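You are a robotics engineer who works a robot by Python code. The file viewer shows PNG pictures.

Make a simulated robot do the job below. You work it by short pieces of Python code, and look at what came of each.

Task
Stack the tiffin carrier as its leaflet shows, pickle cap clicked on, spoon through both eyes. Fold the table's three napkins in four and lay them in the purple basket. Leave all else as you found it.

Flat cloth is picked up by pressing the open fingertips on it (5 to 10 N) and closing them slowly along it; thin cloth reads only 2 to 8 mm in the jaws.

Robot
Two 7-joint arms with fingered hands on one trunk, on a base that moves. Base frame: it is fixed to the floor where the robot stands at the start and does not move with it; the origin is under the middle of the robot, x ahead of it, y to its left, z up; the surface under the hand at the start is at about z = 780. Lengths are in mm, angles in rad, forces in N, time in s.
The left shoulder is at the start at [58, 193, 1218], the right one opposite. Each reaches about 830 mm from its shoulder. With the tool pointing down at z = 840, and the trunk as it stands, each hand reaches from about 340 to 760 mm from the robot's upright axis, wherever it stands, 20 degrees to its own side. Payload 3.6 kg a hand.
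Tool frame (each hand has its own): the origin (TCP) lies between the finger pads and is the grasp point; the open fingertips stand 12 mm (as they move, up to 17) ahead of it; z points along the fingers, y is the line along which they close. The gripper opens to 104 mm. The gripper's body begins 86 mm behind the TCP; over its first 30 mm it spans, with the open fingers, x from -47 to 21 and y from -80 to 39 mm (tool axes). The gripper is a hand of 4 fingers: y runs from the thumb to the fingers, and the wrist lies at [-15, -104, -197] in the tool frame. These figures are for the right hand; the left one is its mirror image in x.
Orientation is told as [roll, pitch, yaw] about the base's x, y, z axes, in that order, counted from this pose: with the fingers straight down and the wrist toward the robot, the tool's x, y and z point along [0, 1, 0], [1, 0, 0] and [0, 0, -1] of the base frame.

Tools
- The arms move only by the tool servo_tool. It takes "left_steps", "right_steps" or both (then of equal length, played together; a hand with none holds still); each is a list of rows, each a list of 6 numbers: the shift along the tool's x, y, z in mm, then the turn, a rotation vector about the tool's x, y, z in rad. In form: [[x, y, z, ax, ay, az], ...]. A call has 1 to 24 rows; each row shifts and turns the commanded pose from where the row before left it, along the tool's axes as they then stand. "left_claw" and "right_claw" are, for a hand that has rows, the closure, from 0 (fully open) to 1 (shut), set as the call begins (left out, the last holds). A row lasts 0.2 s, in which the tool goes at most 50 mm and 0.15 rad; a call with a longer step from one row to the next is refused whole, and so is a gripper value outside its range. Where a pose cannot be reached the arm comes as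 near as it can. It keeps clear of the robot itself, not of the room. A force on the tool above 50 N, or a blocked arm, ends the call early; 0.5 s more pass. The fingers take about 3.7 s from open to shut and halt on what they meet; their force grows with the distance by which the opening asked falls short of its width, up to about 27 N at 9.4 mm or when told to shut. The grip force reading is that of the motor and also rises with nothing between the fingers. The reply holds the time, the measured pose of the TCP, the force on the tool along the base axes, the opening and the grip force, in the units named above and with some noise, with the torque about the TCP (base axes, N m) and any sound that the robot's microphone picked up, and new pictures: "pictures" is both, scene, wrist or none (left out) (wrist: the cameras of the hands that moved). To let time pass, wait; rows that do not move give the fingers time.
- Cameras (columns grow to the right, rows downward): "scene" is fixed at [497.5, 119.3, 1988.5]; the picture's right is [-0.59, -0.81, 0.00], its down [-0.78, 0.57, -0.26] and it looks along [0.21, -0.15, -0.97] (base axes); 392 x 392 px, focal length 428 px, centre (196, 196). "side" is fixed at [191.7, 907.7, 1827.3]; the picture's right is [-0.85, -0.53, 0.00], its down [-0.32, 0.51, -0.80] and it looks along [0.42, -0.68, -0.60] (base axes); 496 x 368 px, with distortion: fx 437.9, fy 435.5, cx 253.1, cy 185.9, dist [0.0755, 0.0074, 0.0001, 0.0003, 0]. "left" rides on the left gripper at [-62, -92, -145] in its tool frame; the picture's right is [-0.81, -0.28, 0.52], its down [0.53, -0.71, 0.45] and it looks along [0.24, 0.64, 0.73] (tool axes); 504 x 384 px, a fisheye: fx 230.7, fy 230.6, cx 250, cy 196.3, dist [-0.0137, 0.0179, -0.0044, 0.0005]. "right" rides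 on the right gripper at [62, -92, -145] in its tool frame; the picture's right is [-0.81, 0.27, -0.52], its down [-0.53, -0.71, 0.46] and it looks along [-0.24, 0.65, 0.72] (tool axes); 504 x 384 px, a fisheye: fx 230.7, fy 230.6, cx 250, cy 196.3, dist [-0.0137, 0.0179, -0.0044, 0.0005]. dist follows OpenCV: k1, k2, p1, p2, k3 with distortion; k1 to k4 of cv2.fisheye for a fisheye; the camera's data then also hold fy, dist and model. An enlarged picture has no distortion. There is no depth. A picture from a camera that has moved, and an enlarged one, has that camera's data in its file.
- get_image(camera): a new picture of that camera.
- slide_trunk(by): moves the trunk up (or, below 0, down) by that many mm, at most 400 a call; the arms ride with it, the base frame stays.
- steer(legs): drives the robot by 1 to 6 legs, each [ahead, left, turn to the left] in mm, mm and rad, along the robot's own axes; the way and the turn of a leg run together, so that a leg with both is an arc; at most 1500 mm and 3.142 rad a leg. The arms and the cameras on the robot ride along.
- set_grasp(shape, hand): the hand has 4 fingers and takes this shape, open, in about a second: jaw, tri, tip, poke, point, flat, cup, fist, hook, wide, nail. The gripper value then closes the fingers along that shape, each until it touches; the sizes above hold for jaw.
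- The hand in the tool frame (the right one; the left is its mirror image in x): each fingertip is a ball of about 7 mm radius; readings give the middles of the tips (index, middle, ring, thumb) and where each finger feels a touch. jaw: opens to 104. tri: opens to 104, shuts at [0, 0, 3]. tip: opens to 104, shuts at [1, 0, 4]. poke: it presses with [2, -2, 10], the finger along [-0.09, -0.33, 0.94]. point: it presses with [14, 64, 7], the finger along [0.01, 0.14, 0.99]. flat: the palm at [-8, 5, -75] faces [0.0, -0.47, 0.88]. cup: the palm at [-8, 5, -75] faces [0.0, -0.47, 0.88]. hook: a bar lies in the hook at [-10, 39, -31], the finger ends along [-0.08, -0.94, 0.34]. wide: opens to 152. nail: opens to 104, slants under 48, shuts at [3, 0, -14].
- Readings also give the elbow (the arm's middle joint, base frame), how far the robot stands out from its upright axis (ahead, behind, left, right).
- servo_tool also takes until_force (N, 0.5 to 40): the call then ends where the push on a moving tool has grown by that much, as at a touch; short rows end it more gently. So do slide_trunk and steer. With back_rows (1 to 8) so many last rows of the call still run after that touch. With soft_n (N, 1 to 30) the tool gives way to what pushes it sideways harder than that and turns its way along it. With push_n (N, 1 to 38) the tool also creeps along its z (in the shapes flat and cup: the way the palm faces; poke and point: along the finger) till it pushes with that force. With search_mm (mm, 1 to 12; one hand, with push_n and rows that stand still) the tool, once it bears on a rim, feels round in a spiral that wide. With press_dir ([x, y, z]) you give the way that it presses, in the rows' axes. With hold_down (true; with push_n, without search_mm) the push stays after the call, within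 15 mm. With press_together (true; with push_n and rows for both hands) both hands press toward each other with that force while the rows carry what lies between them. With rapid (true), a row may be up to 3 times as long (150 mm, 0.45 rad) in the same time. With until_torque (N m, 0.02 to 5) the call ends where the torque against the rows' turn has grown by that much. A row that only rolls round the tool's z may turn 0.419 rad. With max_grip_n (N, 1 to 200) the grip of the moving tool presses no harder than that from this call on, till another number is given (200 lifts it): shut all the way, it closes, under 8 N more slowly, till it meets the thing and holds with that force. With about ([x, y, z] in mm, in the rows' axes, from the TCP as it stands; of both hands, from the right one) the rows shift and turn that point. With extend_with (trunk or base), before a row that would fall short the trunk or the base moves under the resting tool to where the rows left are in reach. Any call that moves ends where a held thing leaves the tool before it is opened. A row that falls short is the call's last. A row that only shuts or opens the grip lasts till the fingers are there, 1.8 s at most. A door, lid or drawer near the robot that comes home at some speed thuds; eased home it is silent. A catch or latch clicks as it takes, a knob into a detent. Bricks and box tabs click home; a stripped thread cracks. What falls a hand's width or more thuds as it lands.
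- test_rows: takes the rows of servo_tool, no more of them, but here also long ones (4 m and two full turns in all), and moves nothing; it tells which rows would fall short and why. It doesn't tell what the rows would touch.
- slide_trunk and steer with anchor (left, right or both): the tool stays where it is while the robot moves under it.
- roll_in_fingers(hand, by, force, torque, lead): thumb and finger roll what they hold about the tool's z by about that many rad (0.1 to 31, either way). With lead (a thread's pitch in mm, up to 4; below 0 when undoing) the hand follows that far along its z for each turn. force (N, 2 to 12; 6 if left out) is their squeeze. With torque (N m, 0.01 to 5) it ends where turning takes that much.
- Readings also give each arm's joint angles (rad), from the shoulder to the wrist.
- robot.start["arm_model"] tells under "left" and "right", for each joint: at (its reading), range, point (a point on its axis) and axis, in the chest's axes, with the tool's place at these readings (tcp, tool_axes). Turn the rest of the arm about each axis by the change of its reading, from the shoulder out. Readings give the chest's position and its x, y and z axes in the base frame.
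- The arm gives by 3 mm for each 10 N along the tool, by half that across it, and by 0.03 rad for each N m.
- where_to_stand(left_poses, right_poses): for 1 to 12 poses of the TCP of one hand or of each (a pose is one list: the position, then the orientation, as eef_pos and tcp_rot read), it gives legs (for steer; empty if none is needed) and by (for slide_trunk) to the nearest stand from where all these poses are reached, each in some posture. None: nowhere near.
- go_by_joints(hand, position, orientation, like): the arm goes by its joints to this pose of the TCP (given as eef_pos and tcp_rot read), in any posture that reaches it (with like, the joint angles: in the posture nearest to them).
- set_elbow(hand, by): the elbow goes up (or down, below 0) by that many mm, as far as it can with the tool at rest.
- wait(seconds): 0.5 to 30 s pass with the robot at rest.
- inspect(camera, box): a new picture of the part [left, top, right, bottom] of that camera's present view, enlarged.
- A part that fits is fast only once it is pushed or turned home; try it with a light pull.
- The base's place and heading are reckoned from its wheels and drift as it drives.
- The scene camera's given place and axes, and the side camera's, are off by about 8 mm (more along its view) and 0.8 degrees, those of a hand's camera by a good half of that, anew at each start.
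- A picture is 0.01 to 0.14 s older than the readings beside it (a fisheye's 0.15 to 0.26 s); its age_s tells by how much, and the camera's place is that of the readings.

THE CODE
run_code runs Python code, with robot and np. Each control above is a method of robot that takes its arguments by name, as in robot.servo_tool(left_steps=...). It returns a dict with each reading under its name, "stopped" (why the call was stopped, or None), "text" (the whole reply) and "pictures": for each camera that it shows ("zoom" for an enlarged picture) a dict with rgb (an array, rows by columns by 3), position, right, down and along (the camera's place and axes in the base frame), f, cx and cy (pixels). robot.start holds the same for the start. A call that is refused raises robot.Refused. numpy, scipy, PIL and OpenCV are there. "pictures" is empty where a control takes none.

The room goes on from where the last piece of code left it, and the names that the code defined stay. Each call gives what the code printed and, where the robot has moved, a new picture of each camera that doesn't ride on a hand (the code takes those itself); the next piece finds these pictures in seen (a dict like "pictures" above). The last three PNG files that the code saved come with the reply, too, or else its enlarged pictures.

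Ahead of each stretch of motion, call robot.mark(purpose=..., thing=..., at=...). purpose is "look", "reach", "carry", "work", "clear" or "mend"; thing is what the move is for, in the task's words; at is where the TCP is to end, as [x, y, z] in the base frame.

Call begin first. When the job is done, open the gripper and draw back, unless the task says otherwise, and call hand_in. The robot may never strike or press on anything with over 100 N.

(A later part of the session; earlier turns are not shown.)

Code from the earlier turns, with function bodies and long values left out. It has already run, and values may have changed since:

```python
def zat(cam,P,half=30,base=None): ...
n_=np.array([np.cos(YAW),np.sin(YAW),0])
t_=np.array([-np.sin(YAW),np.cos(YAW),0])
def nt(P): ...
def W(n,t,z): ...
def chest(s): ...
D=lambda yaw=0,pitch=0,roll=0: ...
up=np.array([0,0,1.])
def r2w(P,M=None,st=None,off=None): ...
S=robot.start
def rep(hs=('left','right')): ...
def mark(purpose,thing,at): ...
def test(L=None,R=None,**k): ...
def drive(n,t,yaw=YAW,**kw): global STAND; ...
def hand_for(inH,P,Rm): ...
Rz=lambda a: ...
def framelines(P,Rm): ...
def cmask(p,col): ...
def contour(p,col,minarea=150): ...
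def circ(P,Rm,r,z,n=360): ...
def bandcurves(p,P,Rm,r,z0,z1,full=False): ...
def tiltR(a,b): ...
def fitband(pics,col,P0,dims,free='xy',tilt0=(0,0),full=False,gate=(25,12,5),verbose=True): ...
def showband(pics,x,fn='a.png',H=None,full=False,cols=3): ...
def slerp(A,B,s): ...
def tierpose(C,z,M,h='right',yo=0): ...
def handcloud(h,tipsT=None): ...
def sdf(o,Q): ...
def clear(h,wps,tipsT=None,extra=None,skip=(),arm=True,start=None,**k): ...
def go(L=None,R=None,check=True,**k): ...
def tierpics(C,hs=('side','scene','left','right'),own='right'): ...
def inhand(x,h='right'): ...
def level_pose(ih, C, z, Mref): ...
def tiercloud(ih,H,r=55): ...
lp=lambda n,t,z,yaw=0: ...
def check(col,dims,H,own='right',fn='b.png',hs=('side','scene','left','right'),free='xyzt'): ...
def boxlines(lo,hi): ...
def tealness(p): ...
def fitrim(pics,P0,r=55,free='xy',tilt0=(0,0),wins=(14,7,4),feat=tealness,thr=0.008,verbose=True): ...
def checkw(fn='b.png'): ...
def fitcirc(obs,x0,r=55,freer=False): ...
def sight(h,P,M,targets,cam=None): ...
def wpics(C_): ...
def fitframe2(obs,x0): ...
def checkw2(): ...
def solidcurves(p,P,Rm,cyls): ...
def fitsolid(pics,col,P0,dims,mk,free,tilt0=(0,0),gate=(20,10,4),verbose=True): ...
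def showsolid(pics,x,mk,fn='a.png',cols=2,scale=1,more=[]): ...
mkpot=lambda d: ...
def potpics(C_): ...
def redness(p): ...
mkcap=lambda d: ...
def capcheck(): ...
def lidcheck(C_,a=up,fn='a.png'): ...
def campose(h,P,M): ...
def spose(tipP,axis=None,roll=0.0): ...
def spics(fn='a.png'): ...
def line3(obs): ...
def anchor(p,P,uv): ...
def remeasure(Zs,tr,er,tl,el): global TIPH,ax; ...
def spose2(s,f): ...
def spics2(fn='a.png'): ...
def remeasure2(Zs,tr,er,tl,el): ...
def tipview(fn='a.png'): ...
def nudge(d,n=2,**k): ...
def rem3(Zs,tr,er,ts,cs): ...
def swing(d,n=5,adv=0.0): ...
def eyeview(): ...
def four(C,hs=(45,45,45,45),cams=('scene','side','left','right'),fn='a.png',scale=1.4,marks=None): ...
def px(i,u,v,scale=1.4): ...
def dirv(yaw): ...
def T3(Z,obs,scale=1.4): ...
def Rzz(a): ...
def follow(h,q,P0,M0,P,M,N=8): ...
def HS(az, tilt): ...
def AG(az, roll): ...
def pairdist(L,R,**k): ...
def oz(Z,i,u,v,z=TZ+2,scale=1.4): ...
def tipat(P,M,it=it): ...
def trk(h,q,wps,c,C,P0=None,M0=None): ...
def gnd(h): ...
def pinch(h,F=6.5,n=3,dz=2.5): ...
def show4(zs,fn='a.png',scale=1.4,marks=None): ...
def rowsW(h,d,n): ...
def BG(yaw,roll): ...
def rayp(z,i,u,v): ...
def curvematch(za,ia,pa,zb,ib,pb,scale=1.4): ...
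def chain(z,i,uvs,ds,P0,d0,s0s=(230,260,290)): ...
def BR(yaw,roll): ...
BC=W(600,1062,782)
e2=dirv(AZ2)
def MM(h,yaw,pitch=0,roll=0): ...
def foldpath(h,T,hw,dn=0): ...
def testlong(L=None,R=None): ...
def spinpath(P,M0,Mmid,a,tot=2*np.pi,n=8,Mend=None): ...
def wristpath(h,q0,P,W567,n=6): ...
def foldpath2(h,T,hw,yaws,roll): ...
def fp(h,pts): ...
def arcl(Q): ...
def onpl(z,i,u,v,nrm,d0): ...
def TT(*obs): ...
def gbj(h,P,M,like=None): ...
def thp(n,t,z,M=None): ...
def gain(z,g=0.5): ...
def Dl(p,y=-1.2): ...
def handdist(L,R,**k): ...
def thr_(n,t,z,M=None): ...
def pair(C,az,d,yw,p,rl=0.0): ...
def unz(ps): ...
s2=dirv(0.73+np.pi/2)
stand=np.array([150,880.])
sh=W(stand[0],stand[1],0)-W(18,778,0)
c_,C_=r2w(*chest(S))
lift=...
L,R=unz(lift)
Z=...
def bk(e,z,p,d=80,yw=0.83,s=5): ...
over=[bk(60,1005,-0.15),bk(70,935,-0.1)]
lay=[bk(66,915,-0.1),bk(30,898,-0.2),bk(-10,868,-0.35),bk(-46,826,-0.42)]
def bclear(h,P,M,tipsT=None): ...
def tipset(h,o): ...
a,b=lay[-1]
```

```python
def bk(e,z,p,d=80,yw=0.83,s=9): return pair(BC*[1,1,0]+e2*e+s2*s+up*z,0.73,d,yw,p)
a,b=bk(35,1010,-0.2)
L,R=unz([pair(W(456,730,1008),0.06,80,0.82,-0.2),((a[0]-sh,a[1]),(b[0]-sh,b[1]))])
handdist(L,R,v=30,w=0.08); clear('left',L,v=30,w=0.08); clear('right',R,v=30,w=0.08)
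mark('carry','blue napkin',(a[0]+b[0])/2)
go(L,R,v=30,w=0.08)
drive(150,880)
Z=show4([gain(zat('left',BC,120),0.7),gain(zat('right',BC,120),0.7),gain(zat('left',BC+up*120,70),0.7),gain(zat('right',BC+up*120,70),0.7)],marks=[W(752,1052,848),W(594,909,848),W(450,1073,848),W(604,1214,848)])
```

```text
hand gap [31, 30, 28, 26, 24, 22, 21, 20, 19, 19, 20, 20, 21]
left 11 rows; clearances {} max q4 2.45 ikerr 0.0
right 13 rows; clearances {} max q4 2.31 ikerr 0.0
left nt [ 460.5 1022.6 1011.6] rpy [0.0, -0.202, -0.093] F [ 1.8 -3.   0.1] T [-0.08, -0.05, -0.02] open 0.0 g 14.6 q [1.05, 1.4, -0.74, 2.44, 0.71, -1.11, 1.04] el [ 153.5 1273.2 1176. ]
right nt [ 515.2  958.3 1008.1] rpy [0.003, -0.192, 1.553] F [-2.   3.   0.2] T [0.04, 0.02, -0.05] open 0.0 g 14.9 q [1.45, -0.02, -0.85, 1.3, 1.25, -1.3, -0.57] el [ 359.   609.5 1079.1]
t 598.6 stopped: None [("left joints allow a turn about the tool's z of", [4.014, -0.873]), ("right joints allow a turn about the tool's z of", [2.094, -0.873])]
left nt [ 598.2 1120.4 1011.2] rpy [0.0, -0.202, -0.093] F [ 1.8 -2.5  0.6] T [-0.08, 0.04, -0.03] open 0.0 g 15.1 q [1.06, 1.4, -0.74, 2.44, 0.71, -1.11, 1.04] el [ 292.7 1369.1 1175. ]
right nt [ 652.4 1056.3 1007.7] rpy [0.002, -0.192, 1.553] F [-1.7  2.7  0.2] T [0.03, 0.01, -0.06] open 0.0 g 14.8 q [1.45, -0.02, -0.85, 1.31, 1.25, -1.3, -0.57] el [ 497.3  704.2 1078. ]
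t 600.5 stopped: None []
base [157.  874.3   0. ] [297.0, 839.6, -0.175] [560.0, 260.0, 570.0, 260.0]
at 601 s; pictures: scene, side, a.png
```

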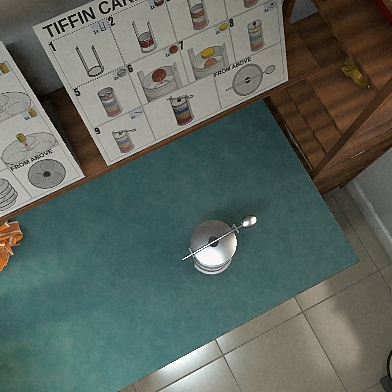

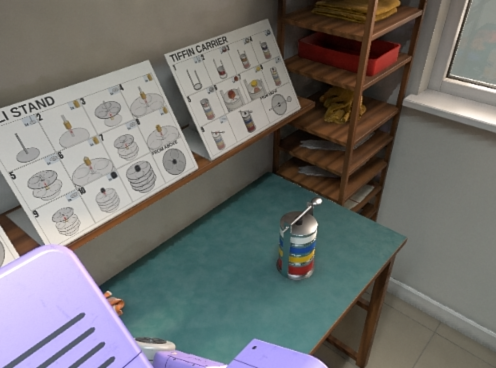

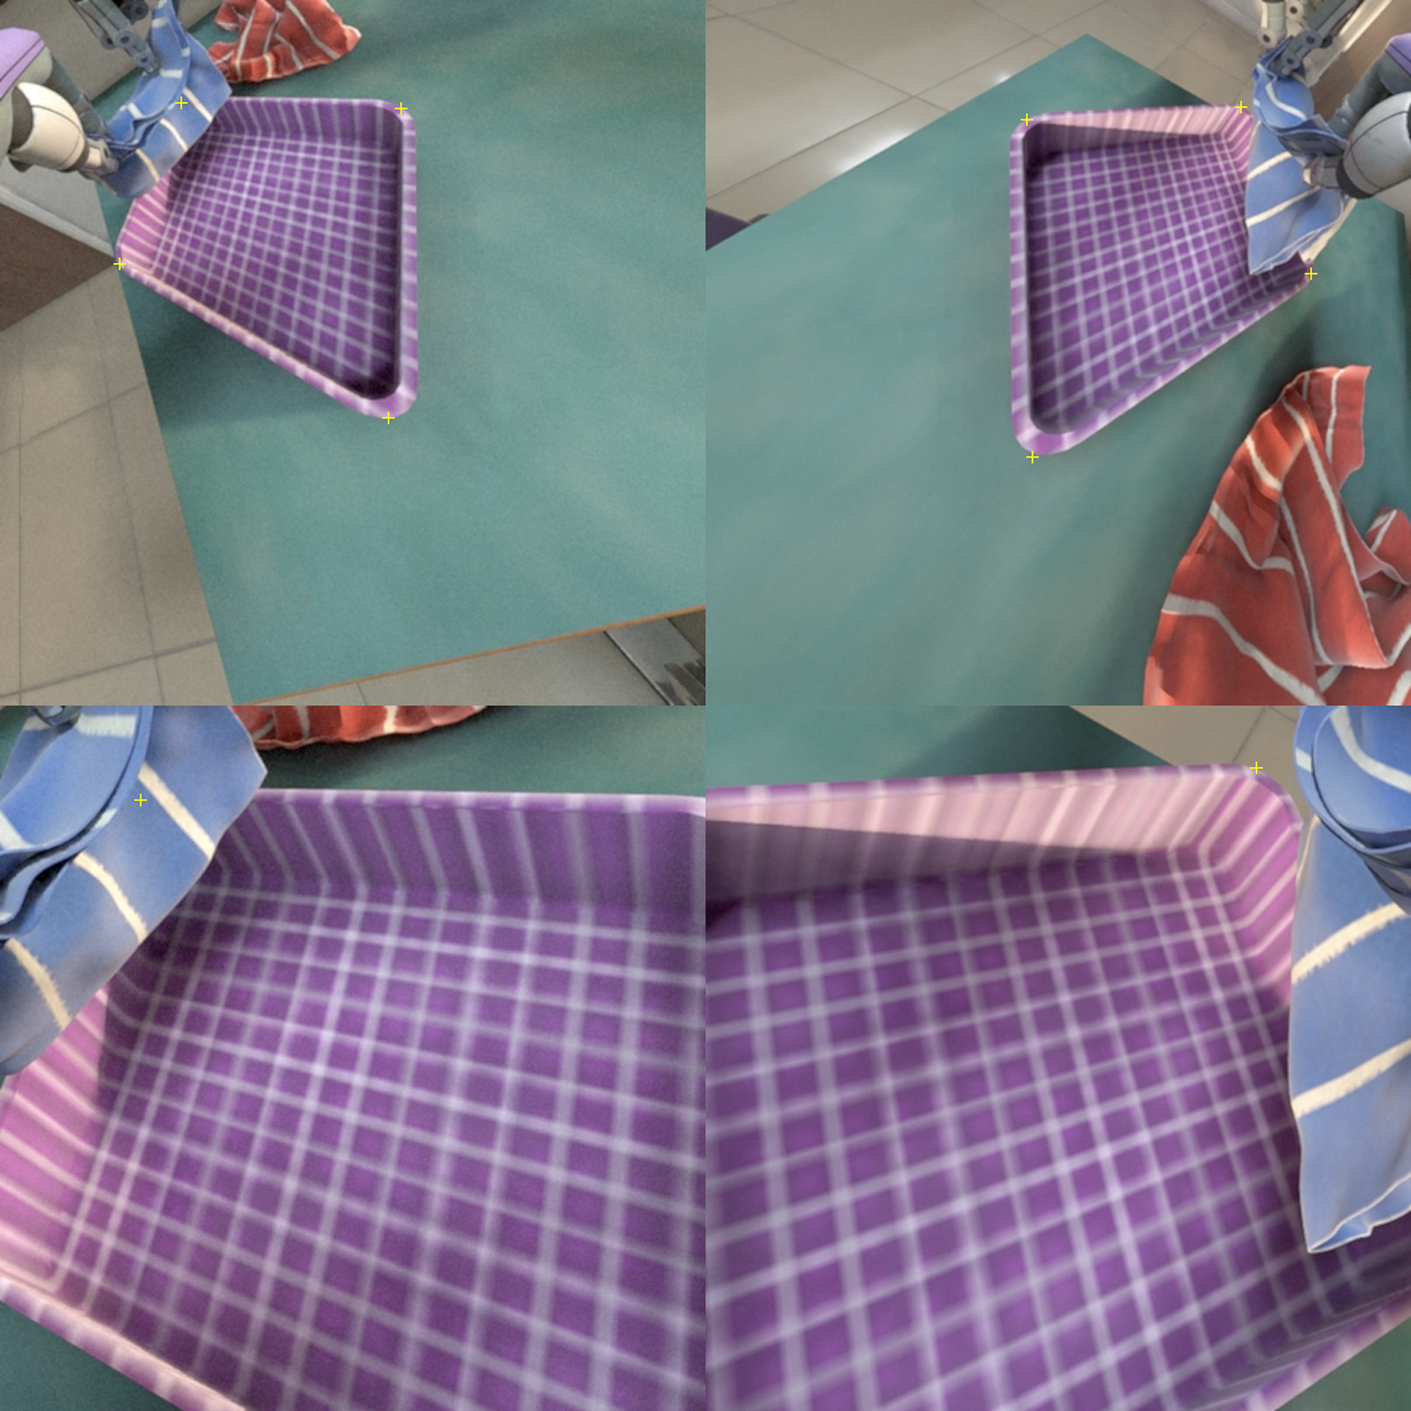

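```python
def es(P): Q=P-BC; return np.round([Q@e2,Q@s2,P[2]],1)
for i,u,v in [(0,400,250),(0,416,250),(0,300,103),(0,300,98),(0,255,336),(0,250,341),(1,1026,280),(1,1011,280),(1,1170,360),(1,1174,367),(1,1140,115),(1,1140,109)]: print(i,u,v,es(oz(Z,i,u,v,848)))
print(es(T3(Z,{2:(266,770),3:(1310,1252)})))
print('floor',[es(oz(Z,2,u,v,782)) for u,v in [(400,893),(105,1100)]],[es(oz(Z,3,u,v,782)) for u,v in [(1000,868),(1260,950)]])
lay=[bk(40,950,-0.18),bk(74,912,-0.15),bk(66,892,-0.18),bk(28,874,-0.26),bk(-12,850,-0.36),bk(-44,822,-0.42)]
L,R=unz(lay); test(L,R,v=18,w=0.06); handdist(L,R,v=18,w=0.06)
for a,b in lay: print(bclear('left',*a),bclear('right',*b))
clear('left',L,skip=('basket',),v=18); clear('right',R,skip=('basket',),v=18)
```

```text
0 400 250 [-107.8   11.2  848. ]
0 416 250 [-115.3    8.2  848. ]
0 300 103 [ -32.8 -112.9  848. ]
0 300 98 [ -31.9 -119.4  848. ]
0 255 336 [-32.8 105.6 848. ]
0 250 341 [-30.3 110.3 848. ]
1 1026 280 [-107.1  -20.   848. ]
1 1011 280 [-114.   -16.9  848. ]
1 1170 360 [ -35.1 -106.7  848. ]
1 1174 367 [ -33.5 -111.9  848. ]
1 1140 115 [-19.4 106.1 848. ]
1 1140 109 [-18.2 113.8 848. ]
[ 671.8 1013.6  906.6] [0.1, 0.1]
[ 21.2 -83.9 906.6]
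floor [array([   5.1, -108.3,  782. ]), array([107.9,  21.3, 782. ])] [array([  7.8, 108.6, 782. ]), array([113.4,  45.6, 782. ])]
17 rows every row is in reach
left fingertips at the last pose, as now bent (base frame): [[708.0, 965.0, 820.0], [679.0, 984.0, 875.0], [678.0, 1001.0, 881.0], [699.0, 973.0, 816.0]]
right fingertips at the last pose, as now bent (base frame): [[743.0, 905.0, 820.0], [748.0, 874.0, 875.0], [763.0, 866.0, 881.0], [742.0, 892.0, 814.0]]
hand gap [24, 23, 21, 20, 19, 18, 18, 19, 20, 22, 24, 26, 29, 31, 32, 34, 34]
(101, 24) (109, 24)
(58, 0) (59, 0)
(47, 0) (49, 0)
(47, 26) (61, 26)
(30, 25) (43, 25)
(9, 27) (16, 27)
left 17 rows; clearances {'table': (29, 16, 24)} max q4 2.44 ikerr 0.0
right 17 rows; clearances {'table': (26, 16, 24)} max q4 1.42 ikerr 0.0
at 602 s; pictures: scene, side
```

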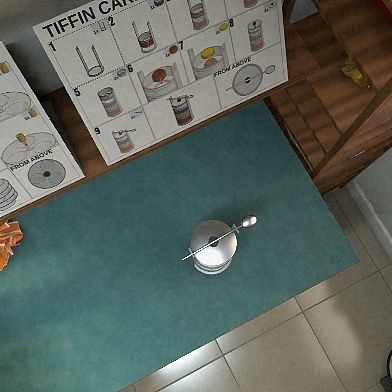

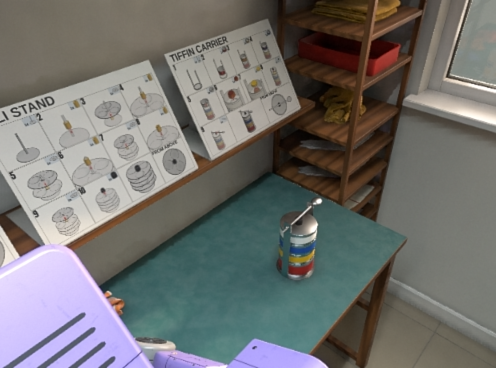

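```python
lay=[bk(40,950,-0.18),bk(76,912,-0.15),bk(70,892,-0.18),bk(30,874,-0.26),bk(-10,850,-0.36,d=82),bk(-42,822,-0.42,d=84)]
L,R=unz(lay)
mark('carry','blue napkin',(L[-1][0]+R[-1][0])/2)
go(L,R,v=16,w=0.06)
Z=show4([gain(zat('left',BC,120),0.7),gain(zat('right',BC,120),0.7)])
```

```text
left nt [ 534.6 1071.8  822. ] rpy [0.0, -0.417, -0.103] F [ 0.1 -0.2  0. ] T [-0.08, -0.03, -0.07] open 0.0 g 15.1 q [0.39, 1.13, -0.95, 2.29, -0.58, -0.94, 1.56] el [ 245.8 1337.8 1064. ]
right nt [ 590.5 1010.   822.2] rpy [-0.003, -0.417, 1.556] F [-0.2  0.8  0.5] T [-0.07, 0.03, 0.0] open 0.0 g 15.4 q [1.17, 0.32, -1.23, 1.42, 1.66, -0.68, -1.01] el [ 434.8  602.7 1005. ]
t 605.8 stopped: None [("left joints allow a turn about the tool's z of", [1.047, -2.094]), ("right joints allow a turn about the tool's z of", [0.175, -2.269])]
at 606 s; pictures: scene, side, a.png
```

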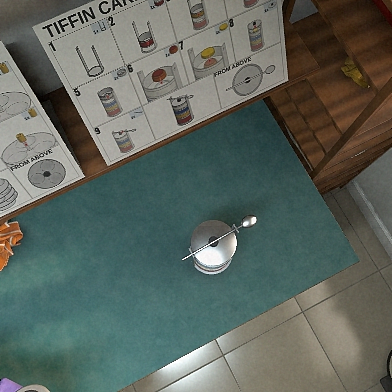

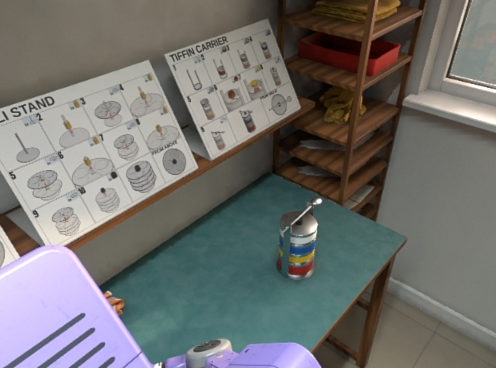

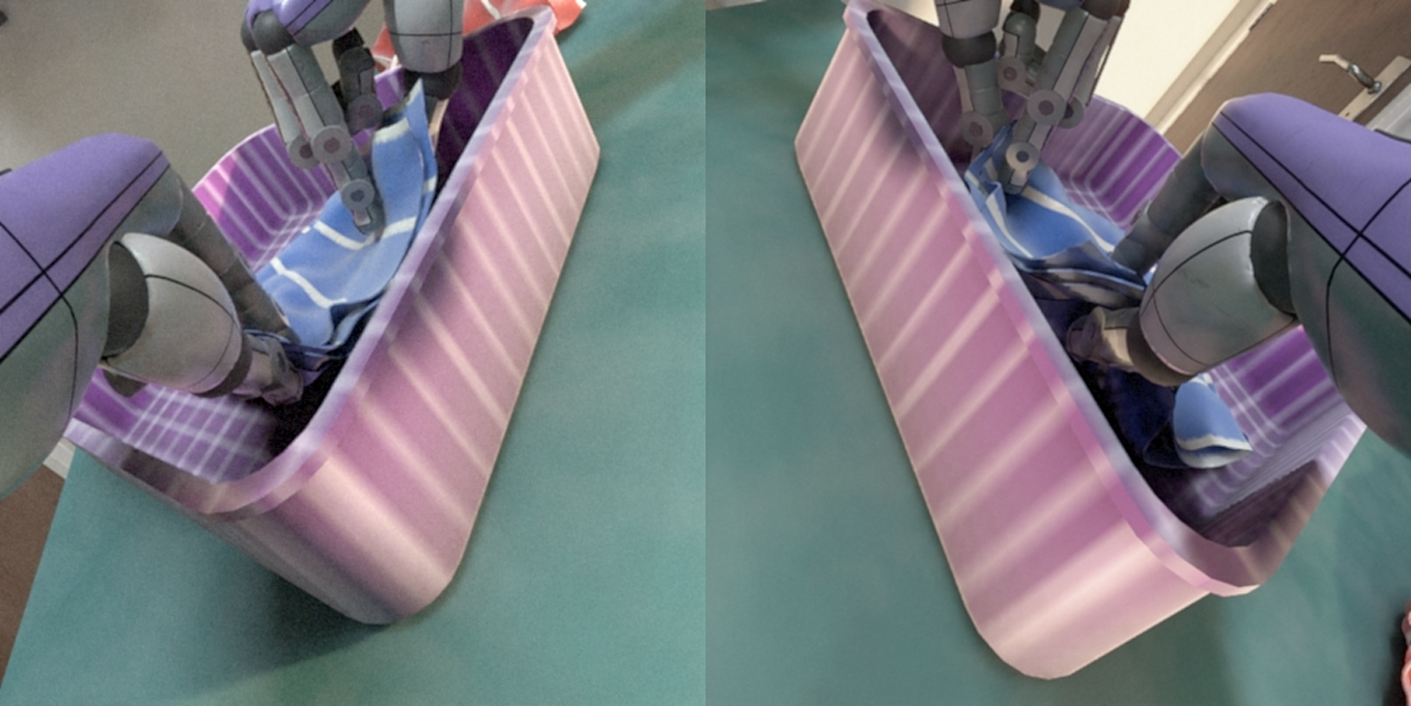

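```python
Pq=oz(Z,1,1195,440,790); print(es(Pq))
for u,v in [(1250,452),(1185,385),(1175,440),(1145,462),(1105,400)]: print(u,v,es(oz(Z,1,u,v,784)),es(oz(Z,1,u,v,805)))
Z2=show4([gain(zat('right',Pq,40),0.45),gain(zat('left',BC+e2*40+up*10,50),0.55),gain(zat('right',BC+s2*40+e2*30+up*10,40),0.55),gain(zat('left',BC+s2*50-e2*20+up*5,40),0.4)])
```

```text
[ 11.7 -84.7 790. ]
1250 452 [  57.8 -102.1  784. ] [  18.5 -100.7  805. ]
1185 385 [ 43.4 -60.4 784. ] [  6.3 -65.6 805. ]
1175 440 [  7.5 -80.  784. ] [-24.  -82.1 805. ]
1145 462 [-19.1 -81.3 784. ] [-46.5 -83.2 805. ]
1105 400 [-20.3 -53.1 784. ] [-47.5 -59.4 805. ]
at 606 s; pictures: a.png
```

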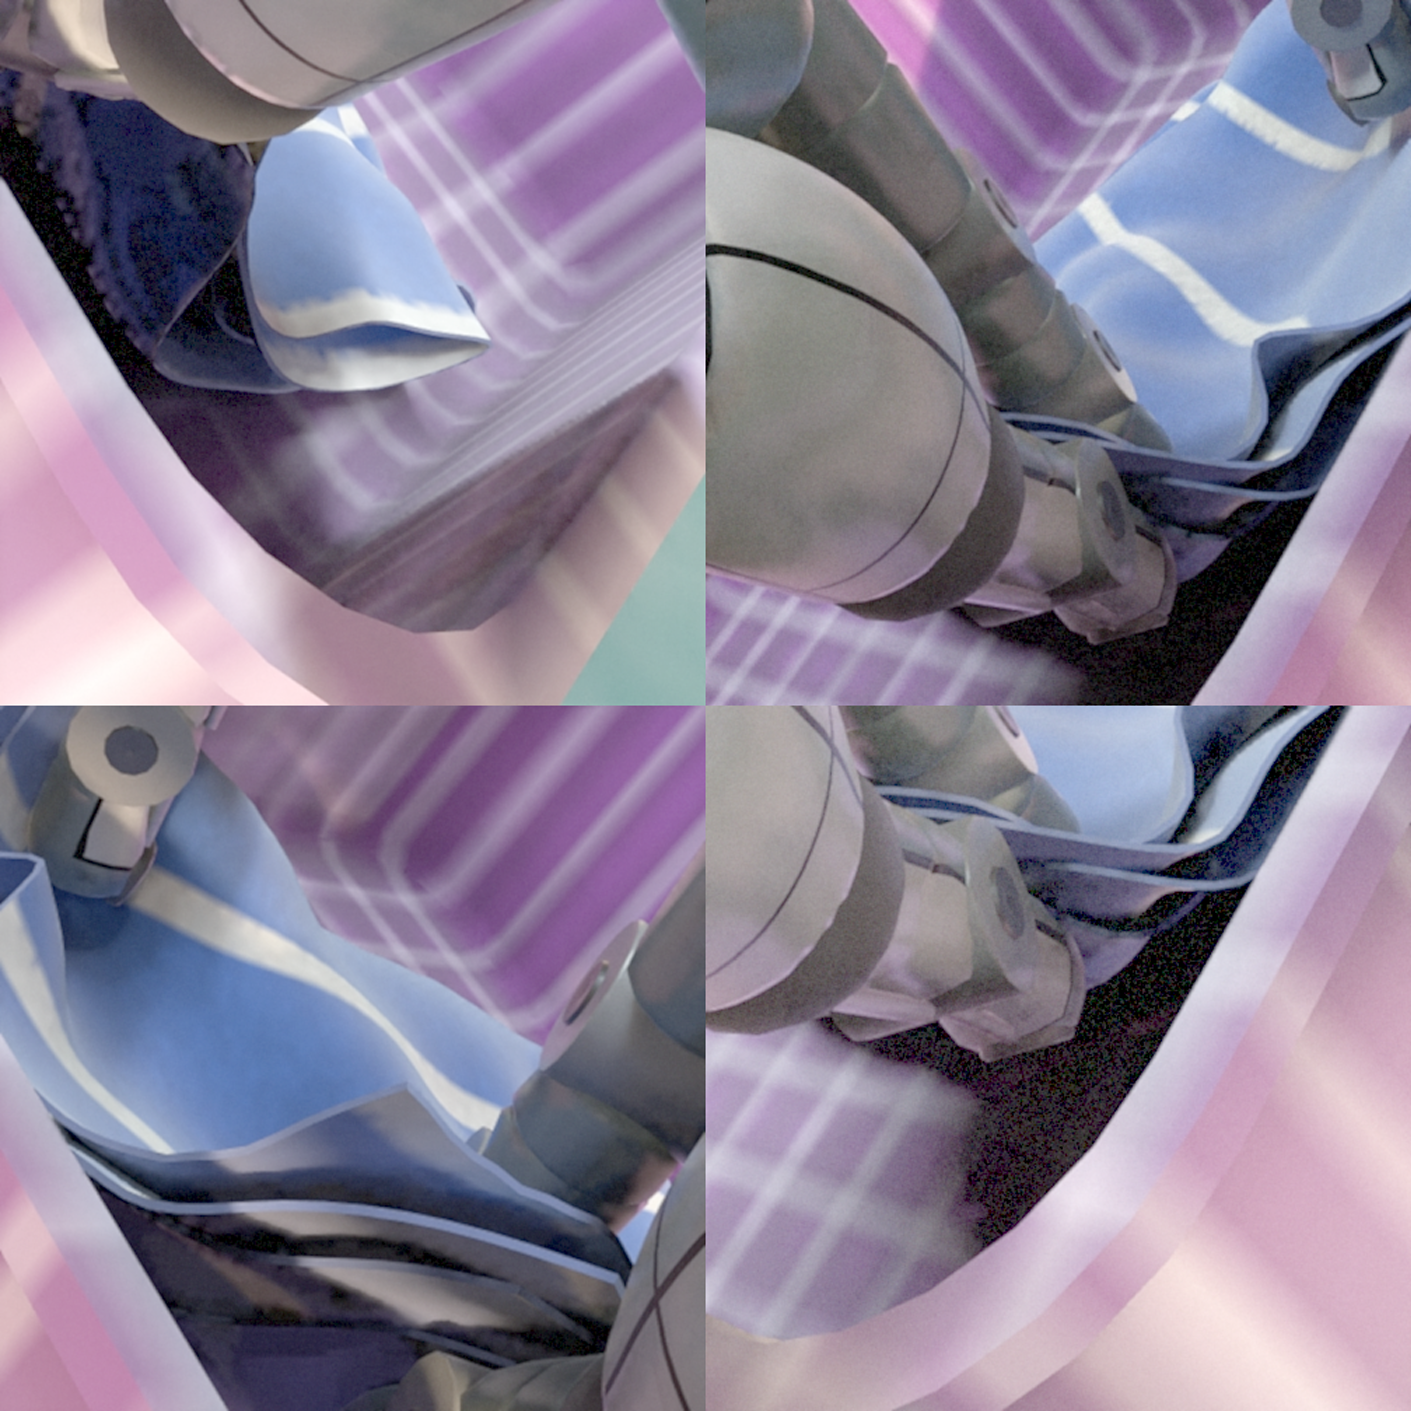

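```python
(Pl,Ml),(Pr,Mr)=lay[-1]
mark('clear','blue napkin',Pr+up*150)
go([(Pl+e2*2,Ml)],[(Pr+e2*2,Mr)],lc=1-20/104,rc=1-20/104,N=5,show=False); rep()
L=[(Pl+e2*2-Ml[:,2]*30+up*2,Ml),(Pl+e2*2-Ml[:,2]*60+up*20,Ml),(W(520,1100,985),D(-0.25,-0.2,0))]
R=[(Pr+e2*2-Mr[:,2]*30+up*2,Mr),(Pr+e2*2-Mr[:,2]*60+up*20,Mr),(W(610,930,985),D(1.2,-0.2,0))]
for h,x in (('left',L),('right',R)): print([bclear(h,*w_) for w_ in x])
go(L,R,v=22,w=0.08)
Z=show4([gain(zat('left',BC,110),0.7),gain(zat('right',BC,110),0.7),gain(zat('left',W(830,850,790),70),0.7),gain(zat('right',W(830,850,790),110),0.7)])
```

```text
left nt [ 536.6 1074.   822.4] rpy [-0.002, -0.422, -0.098] F [-0.2  0.3  0.1] T [-0.04, -0.01, -0.03] open 21.5 g 0.1 q [0.39, 1.13, -0.94, 2.29, -0.58, -0.94, 1.57] el [ 245.8 1337.8 1065. ]
right nt [ 591.7 1010.2  822.1] rpy [0.007, -0.421, 1.561] F [ 0.1 -0.1  0.5] T [-0.05, 0.01, 0.01] open 21.5 g 0.0 q [1.17, 0.32, -1.22, 1.4, 1.68, -0.7, -1.04] el [ 435.3  605.9 1005. ]
t 607.8 stopped: None [("left joints allow a turn about the tool's z of", [1.047, -2.269]), ("right joints allow a turn about the tool's z of", [0.175, -2.269])]
[(18, 28), (39, 24), (121, 24)]
[(30, 25), (48, 24), (120, 24)]
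Traceback (most recent call last):
  File "code303", line 7, in <module>
    go(L,R,v=22,w=0.08)
    ~~^^^^^^^^^^^^^^^^^
  File "code27", line 44, in go
    if 'every row is in reach' not in tx: raise RuntimeError(tx)
                                          ^^^^^^^^^^^^^^^^^^^^^^
RuntimeError: left hand would fall short: row 5, 6, 7, 8, 9, 10, 11 (row 5: joint 4 at its end (1 is at the shoulder); short by 13.0 mm and 0.0 rad; the last pose is in reach with the trunk moved by 50.0 mm; with extend_with the robot looks for a place from which the rows are in reach)
left fingertips at the last pose, as now bent (base frame): [[707.0, 993.0, 984.0], [682.0, 1013.0, 1030.0], [685.0, 1031.0, 1037.0], [676.0, 1008.0, 978.0]]
right fingertips at the last pose, as now bent (base frame): [[762.0, 833.0, 985.0], [752.0, 803.0, 1031.0], [765.0, 790.0, 1038.0], [744.0, 804.0, 978.0]]
at 608 s; pictures: scene, side
```

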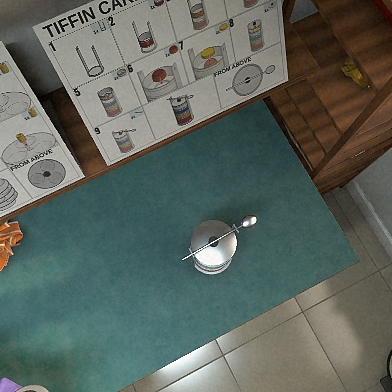

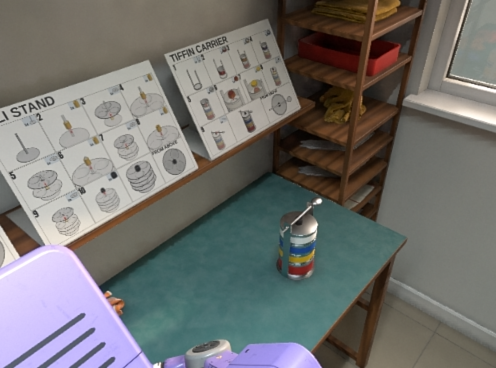

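```python
L=[(Pl+e2*2-Ml[:,2]*28+up*2,Ml),(Pl+e2*2-Ml[:,2]*45+up*22,D(-0.13,-0.3,0)),(W(590,1090,985),D(-0.35,-0.1,0))]
for h,x in (('left',L),('right',R)): print([bclear(h,*w_) for w_ in x])
handdist(L,R,v=22,w=0.08)
go(L,R,v=22,w=0.08)
Z=show4([gain(zat('left',BC,110),0.7),gain(zat('right',BC,110),0.7),gain(zat('left',W(830,850,790),70),0.7),gain(zat('right',W(830,850,790),110),0.7)])
```

```text
[(18, 28), (34, 24), (138, 24)]
[(30, 25), (48, 24), (120, 24)]
hand gap [44, 54, 62, 65, 67, 72, 78, 86, 94, 104, 107]
Traceback (most recent call last):
  File "code304", line 4, in <module>
    go(L,R,v=22,w=0.08)
    ~~^^^^^^^^^^^^^^^^^
  File "code27", line 44, in go
    if 'every row is in reach' not in tx: raise RuntimeError(tx)
                                          ^^^^^^^^^^^^^^^^^^^^^^
RuntimeError: left hand would fall short: row 4, 5 (row 4: joint 4 at its end (1 is at the shoulder); short by 3.0 mm and 0.0 rad; another posture of the arm reaches the last pose; with extend_with the robot looks for a place from which the rows are in reach)
left fingertips at the last pose, as now bent (base frame): [[773.0, 970.0, 982.0], [755.0, 991.0, 1031.0], [760.0, 1007.0, 1039.0], [743.0, 988.0, 980.0]]
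right fingertips at the last pose, as now bent (base frame): [[762.0, 833.0, 985.0], [752.0, 803.0, 1031.0], [765.0, 790.0, 1038.0], [744.0, 804.0, 978.0]]
at 608 s; pictures: scene, side
```

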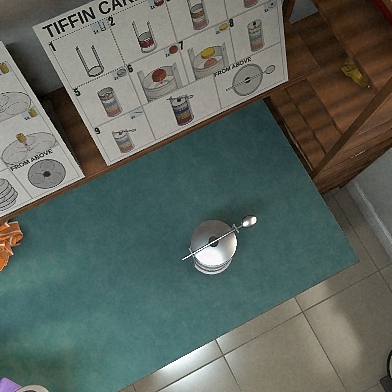

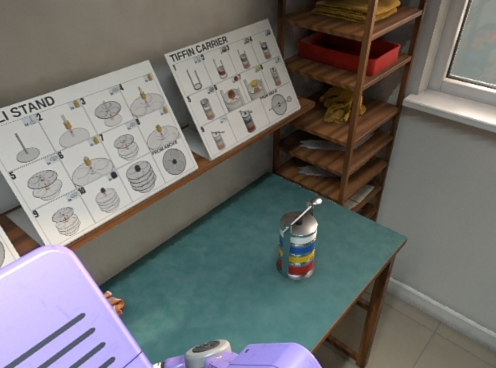

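```python
L=[(Pl+e2*2-Ml[:,2]*26+up*2,D(-0.11,-0.38,0)),(Pl+e2*2-Ml[:,2]*42+up*24,D(-0.15,-0.2,0)),(W(590,1090,985),D(-0.35,-0.05,0))]
go(L,R,v=22,w=0.08)
Z=show4([gain(zat('left',BC,110),0.7),gain(zat('right',BC,110),0.7),gain(zat('left',W(830,850,790),70),0.7),gain(zat('right',W(830,850,790),110),0.7)])
```

```text
Traceback (most recent call last):
  File "code305", line 2, in <module>
    go(L,R,v=22,w=0.08)
    ~~^^^^^^^^^^^^^^^^^
  File "code27", line 44, in go
    if 'every row is in reach' not in tx: raise RuntimeError(tx)
                                          ^^^^^^^^^^^^^^^^^^^^^^
RuntimeError: left hand would fall short: row 5 (row 5: joint 4 at its end (1 is at the shoulder); short by 10.0 mm and 0.017 rad; another posture of the arm reaches the last pose; with extend_with the robot looks for a place from which the rows are in reach)
left fingertips at the last pose, as now bent (base frame): [[773.0, 970.0, 982.0], [757.0, 989.0, 1031.0], [762.0, 1006.0, 1039.0], [743.0, 988.0, 981.0]]
right fingertips at the last pose, as now bent (base frame): [[762.0, 833.0, 985.0], [752.0, 803.0, 1031.0], [765.0, 790.0, 1038.0], [744.0, 804.0, 978.0]]
at 608 s; pictures: scene, side
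```

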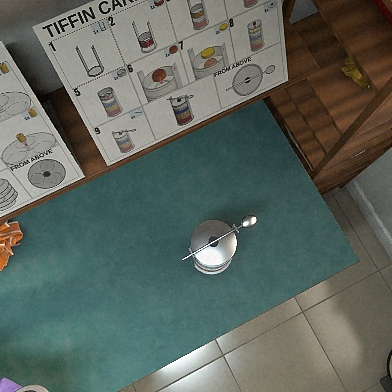

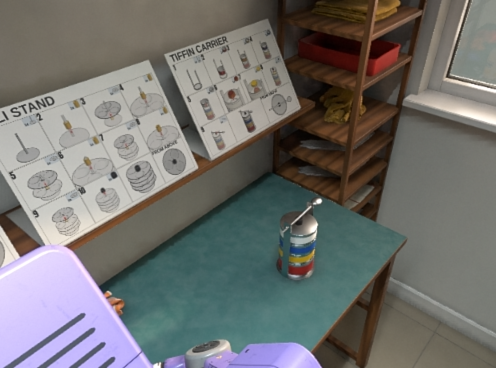

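```python
L=[(Pl+e2*2-Ml[:,2]*24+up*2,D(-0.14,-0.42,0)),(W(548,1085,872),D(-0.3,-0.38,0)),(W(590,1095,915),D(-0.4,-0.25,0)),(W(610,1095,985),D(-0.45,-0.05,0))]
print([bclear('left',*w_) for w_ in L])
go(L,R,v=22,w=0.08)
Z=show4([gain(zat('left',BC,110),0.7),gain(zat('right',BC,110),0.7),gain(zat('left',W(830,850,790),70),0.7),gain(zat('right',W(830,850,790),110),0.7)])
```

```text
[(16, 28), (35, 26), (77, 24), (143, 24)]
left nt [ 609.1 1094.8  985.6] rpy [0.003, -0.051, -0.449] F [-0.1 -0.   0.3] T [0.0, 0.01, 0.01] open 21.5 g 0.1 q [1.21, 1.28, -0.86, 2.23, 1.08, -1.04, 0.49] el [ 325.9 1356.9 1155. ]
right nt [610.1 930.  985.6] rpy [-0.003, -0.201, 1.2] F [0.1 0.2 0.3] T [-0.04, 0.02, -0.01] open 21.5 g 0.1 q [1.52, 0.59, -1.23, 1.96, 1.18, -0.93, 0.08] el [ 466.8  524.7 1108. ]
t 610.5 stopped: None [("left joints allow a turn about the tool's z of", [3.491, -2.269]), ("right joints allow a turn about the tool's z of", [2.618, -3.142])]
at 610 s; pictures: scene, side, a.png
```

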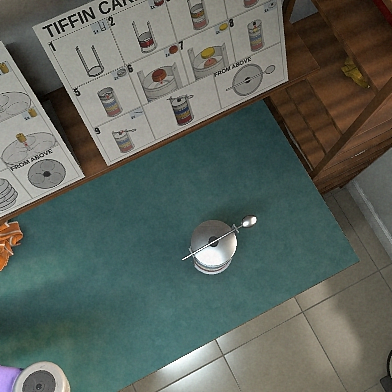

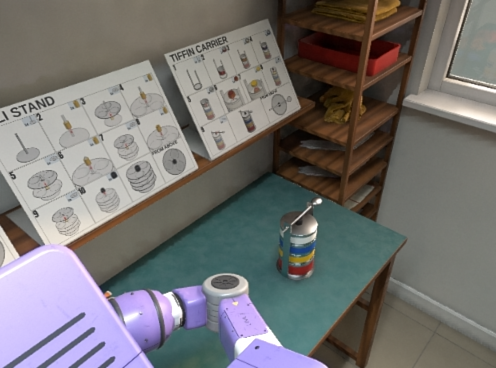

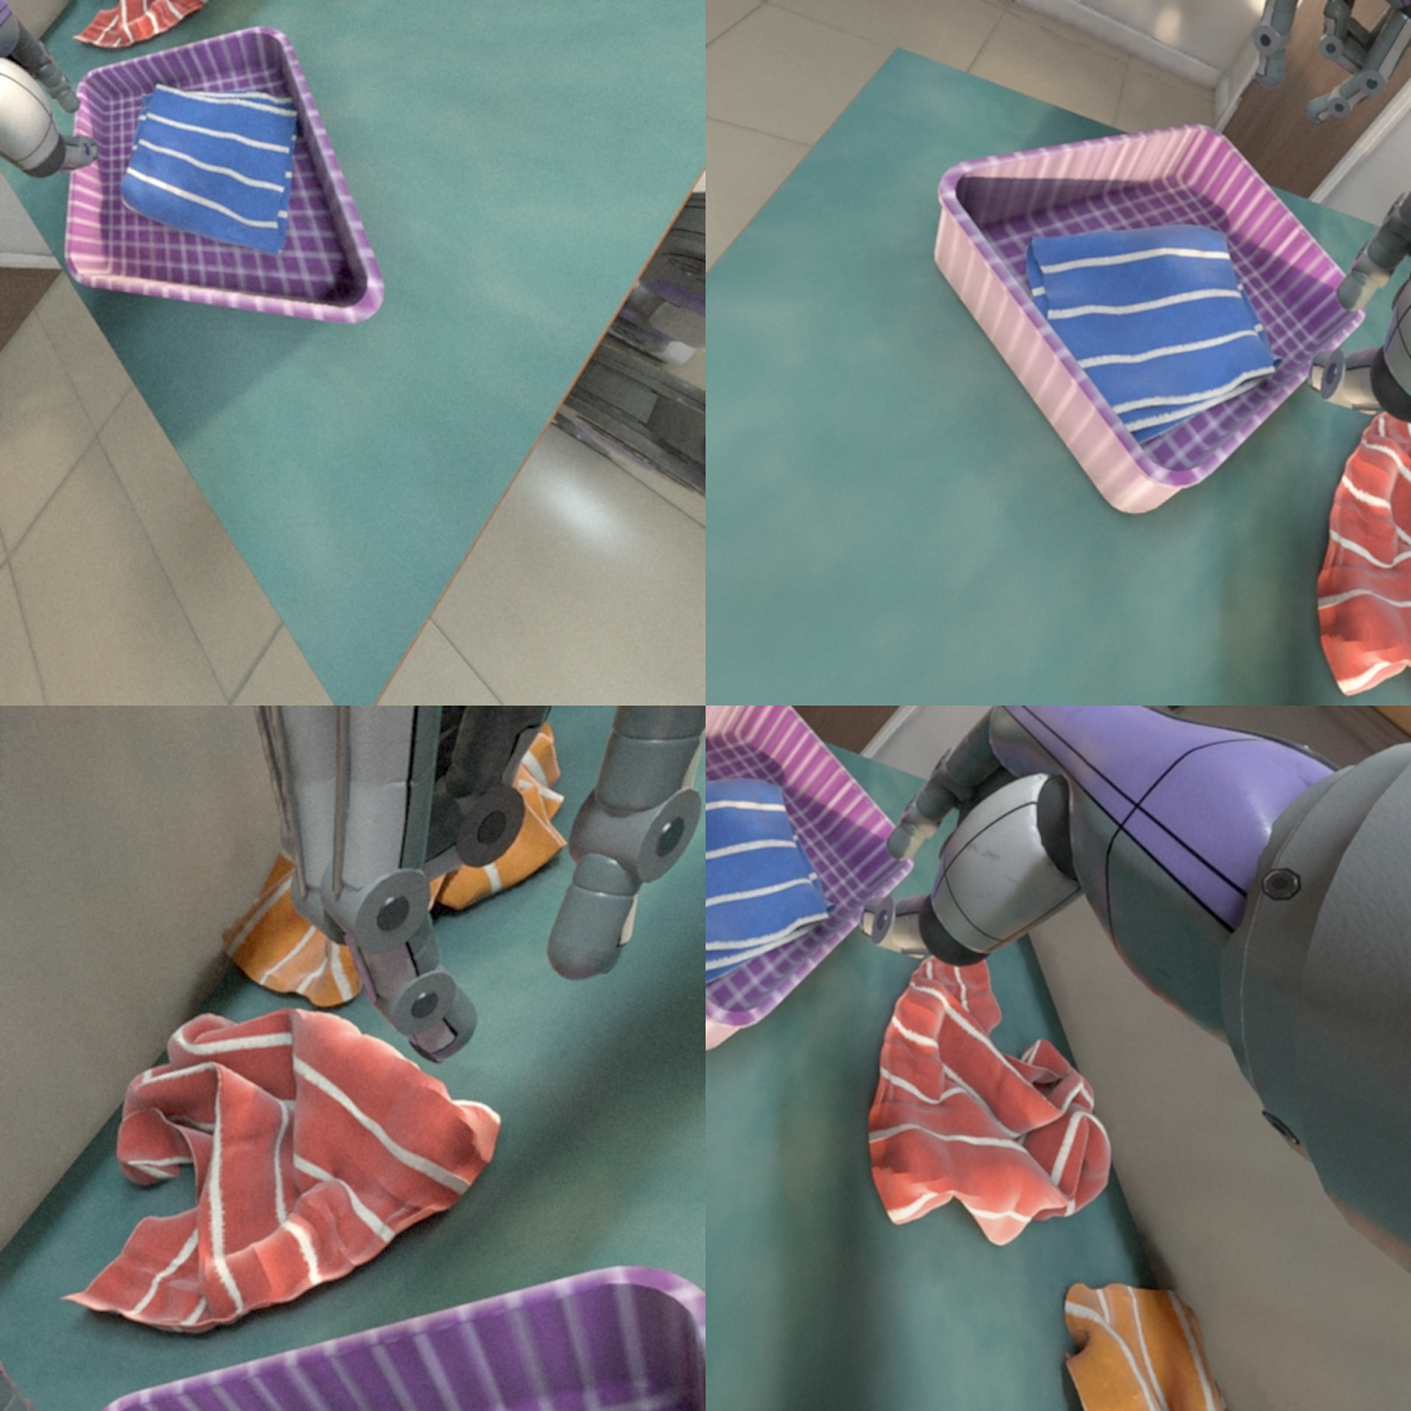

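```python
A0=oz(Z,2,497,1125,785); B0=oz(Z,2,65,1298,785); print(nt(A0),nt(B0))
Z=show4([gain(zat('left',A0+n_*20,18),0.7),gain(zat('right',A0+n_*20,32),0.7),gain(zat('left',B0-t_*30,22),0.7),gain(zat('right',B0-t_*40,32),0.7)])
Zb=[gain(zat('left',W(830,860,790),48),0.7),gain(zat('right',W(820,850,790),55),0.7)]
show4(Zb,fn='b.png');
```

```text
[726.  820.2 785. ] [896.5 998.  785. ]
at 610 s; pictures: a.png, b.png
```

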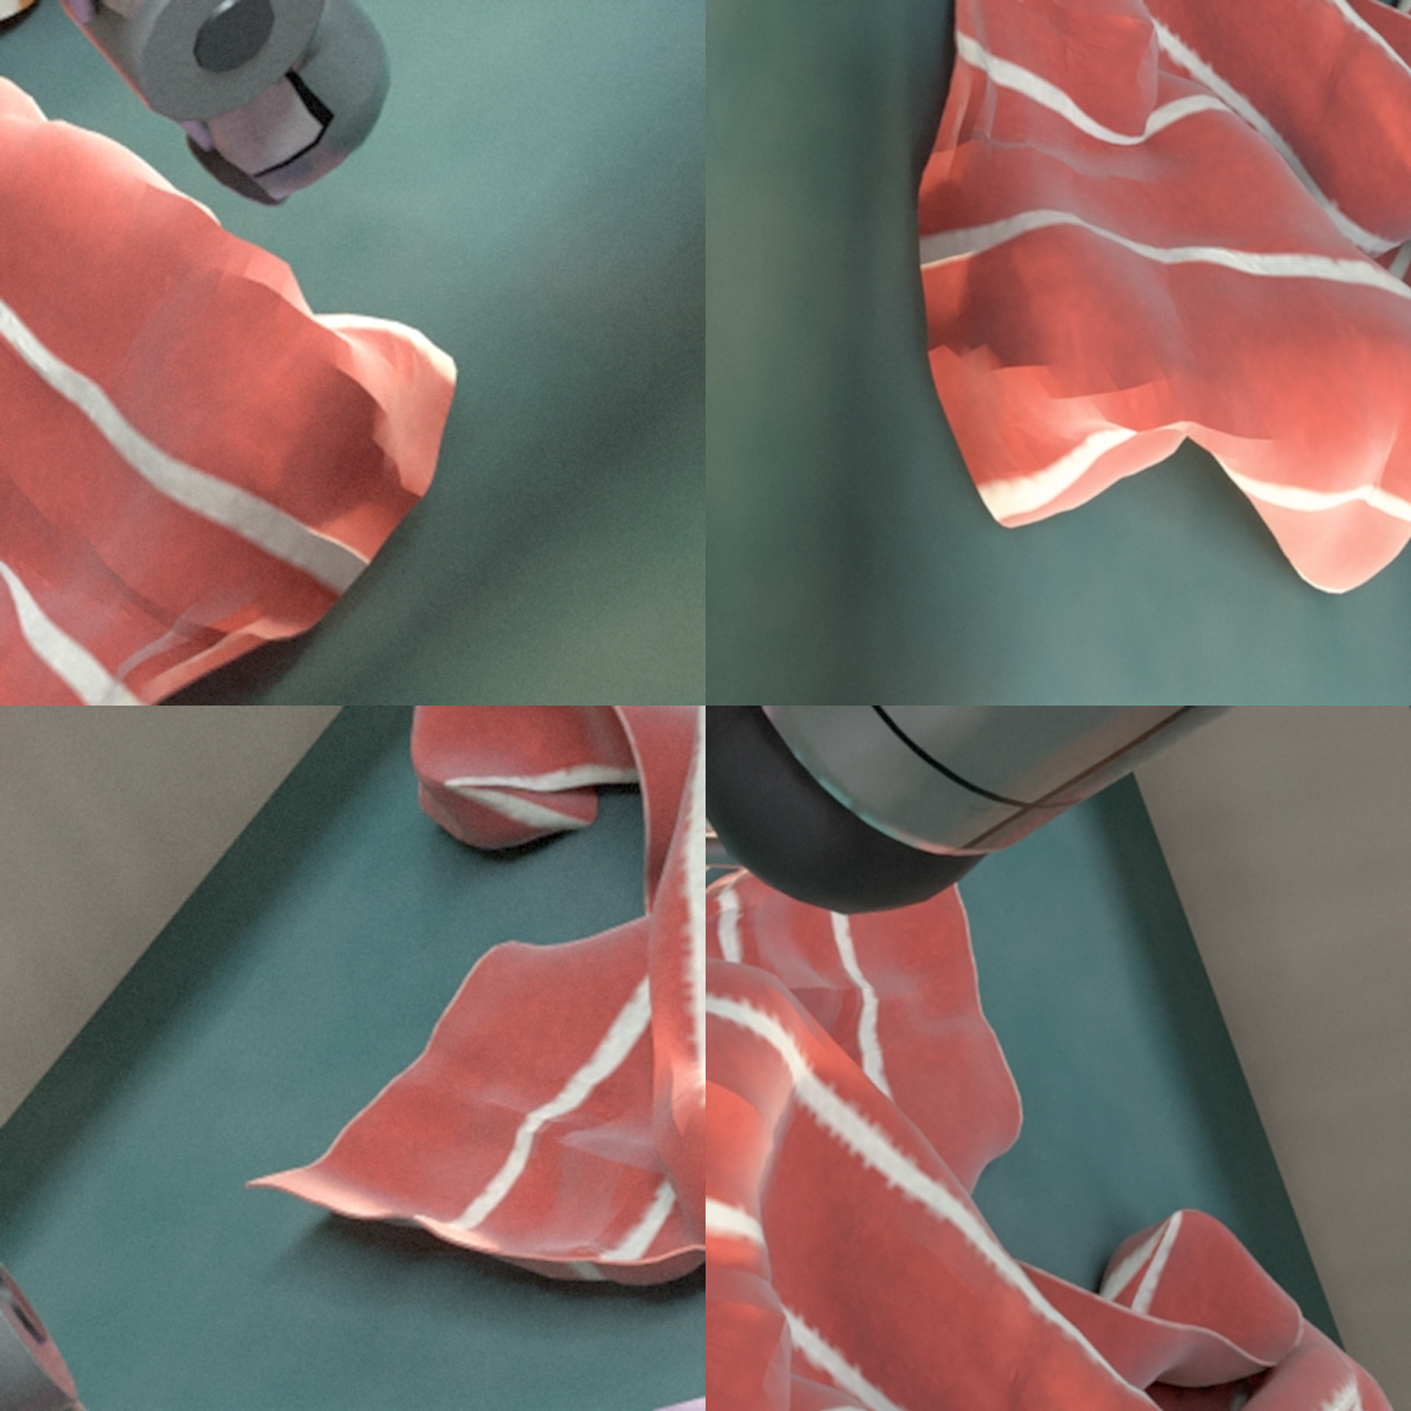

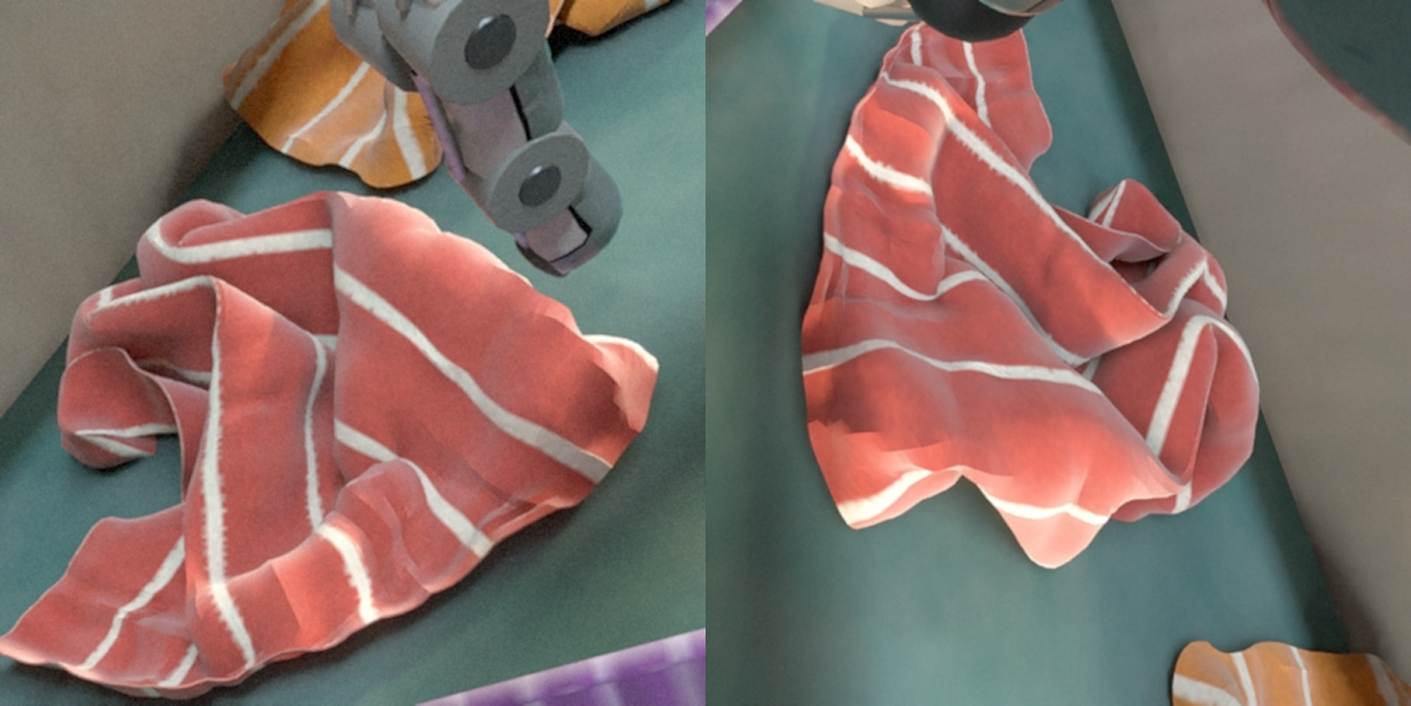

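```python
L=[(W(720,1060,960),D(-0.35,-0.2,0)),(W(835,1015,872),D(-0.3,-0.35,0))]
R=[(W(610,850,975),D(0.9,-0.25,0)),(W(620,740,940),D(0.6,-0.35,0))]
clear('left',L); clear('right',R); handdist(L,R)
mark('reach','red napkin',W(880,985,790))
go(L,R,lc=1-40/104,rc=1-40/104,v=35)
Z=show4([gain(zat('left',B0-t_*25,45),0.7),gain(zat('right',B0-t_*25,22),0.7),gain(zat('left',W(820,870,790),80),0.7),gain(zat('right',W(820,870,790),55),0.7)])
```

```text
left 9 rows; clearances {} max q4 2.21 ikerr 0.0
right 7 rows; clearances {} max q4 2.25 ikerr 0.0
hand gap [116, 133, 151, 154, 163, 176, 192, 211, 218]
left nt [ 835.5 1014.5  870.7] rpy [0.002, -0.349, -0.303] F [0.  0.6 0.2] T [-0.07, 0.02, -0.07] open 39.5 g 0.1 q [1.23, 0.56, -0.95, 1.32, 0.55, -0.61, 0.48] el [ 443.5 1207.8 1044. ]
right nt [620.3 739.1 939.2] rpy [0.003, -0.353, 0.598] F [0.2 0.1 0.4] T [-0.04, 0.06, -0.01] open 39.0 g 0.1 q [1.07, 1.15, -1.03, 2.24, 0.56, -0.65, 0.69] el [ 316.2  403.8 1111. ]
t 612.9 stopped: None [("left joints allow a turn about the tool's z of", [0.175, -2.094]), ("right joints allow a turn about the tool's z of", [1.396, -0.349])]
at 613 s; pictures: scene, side, a.png
```

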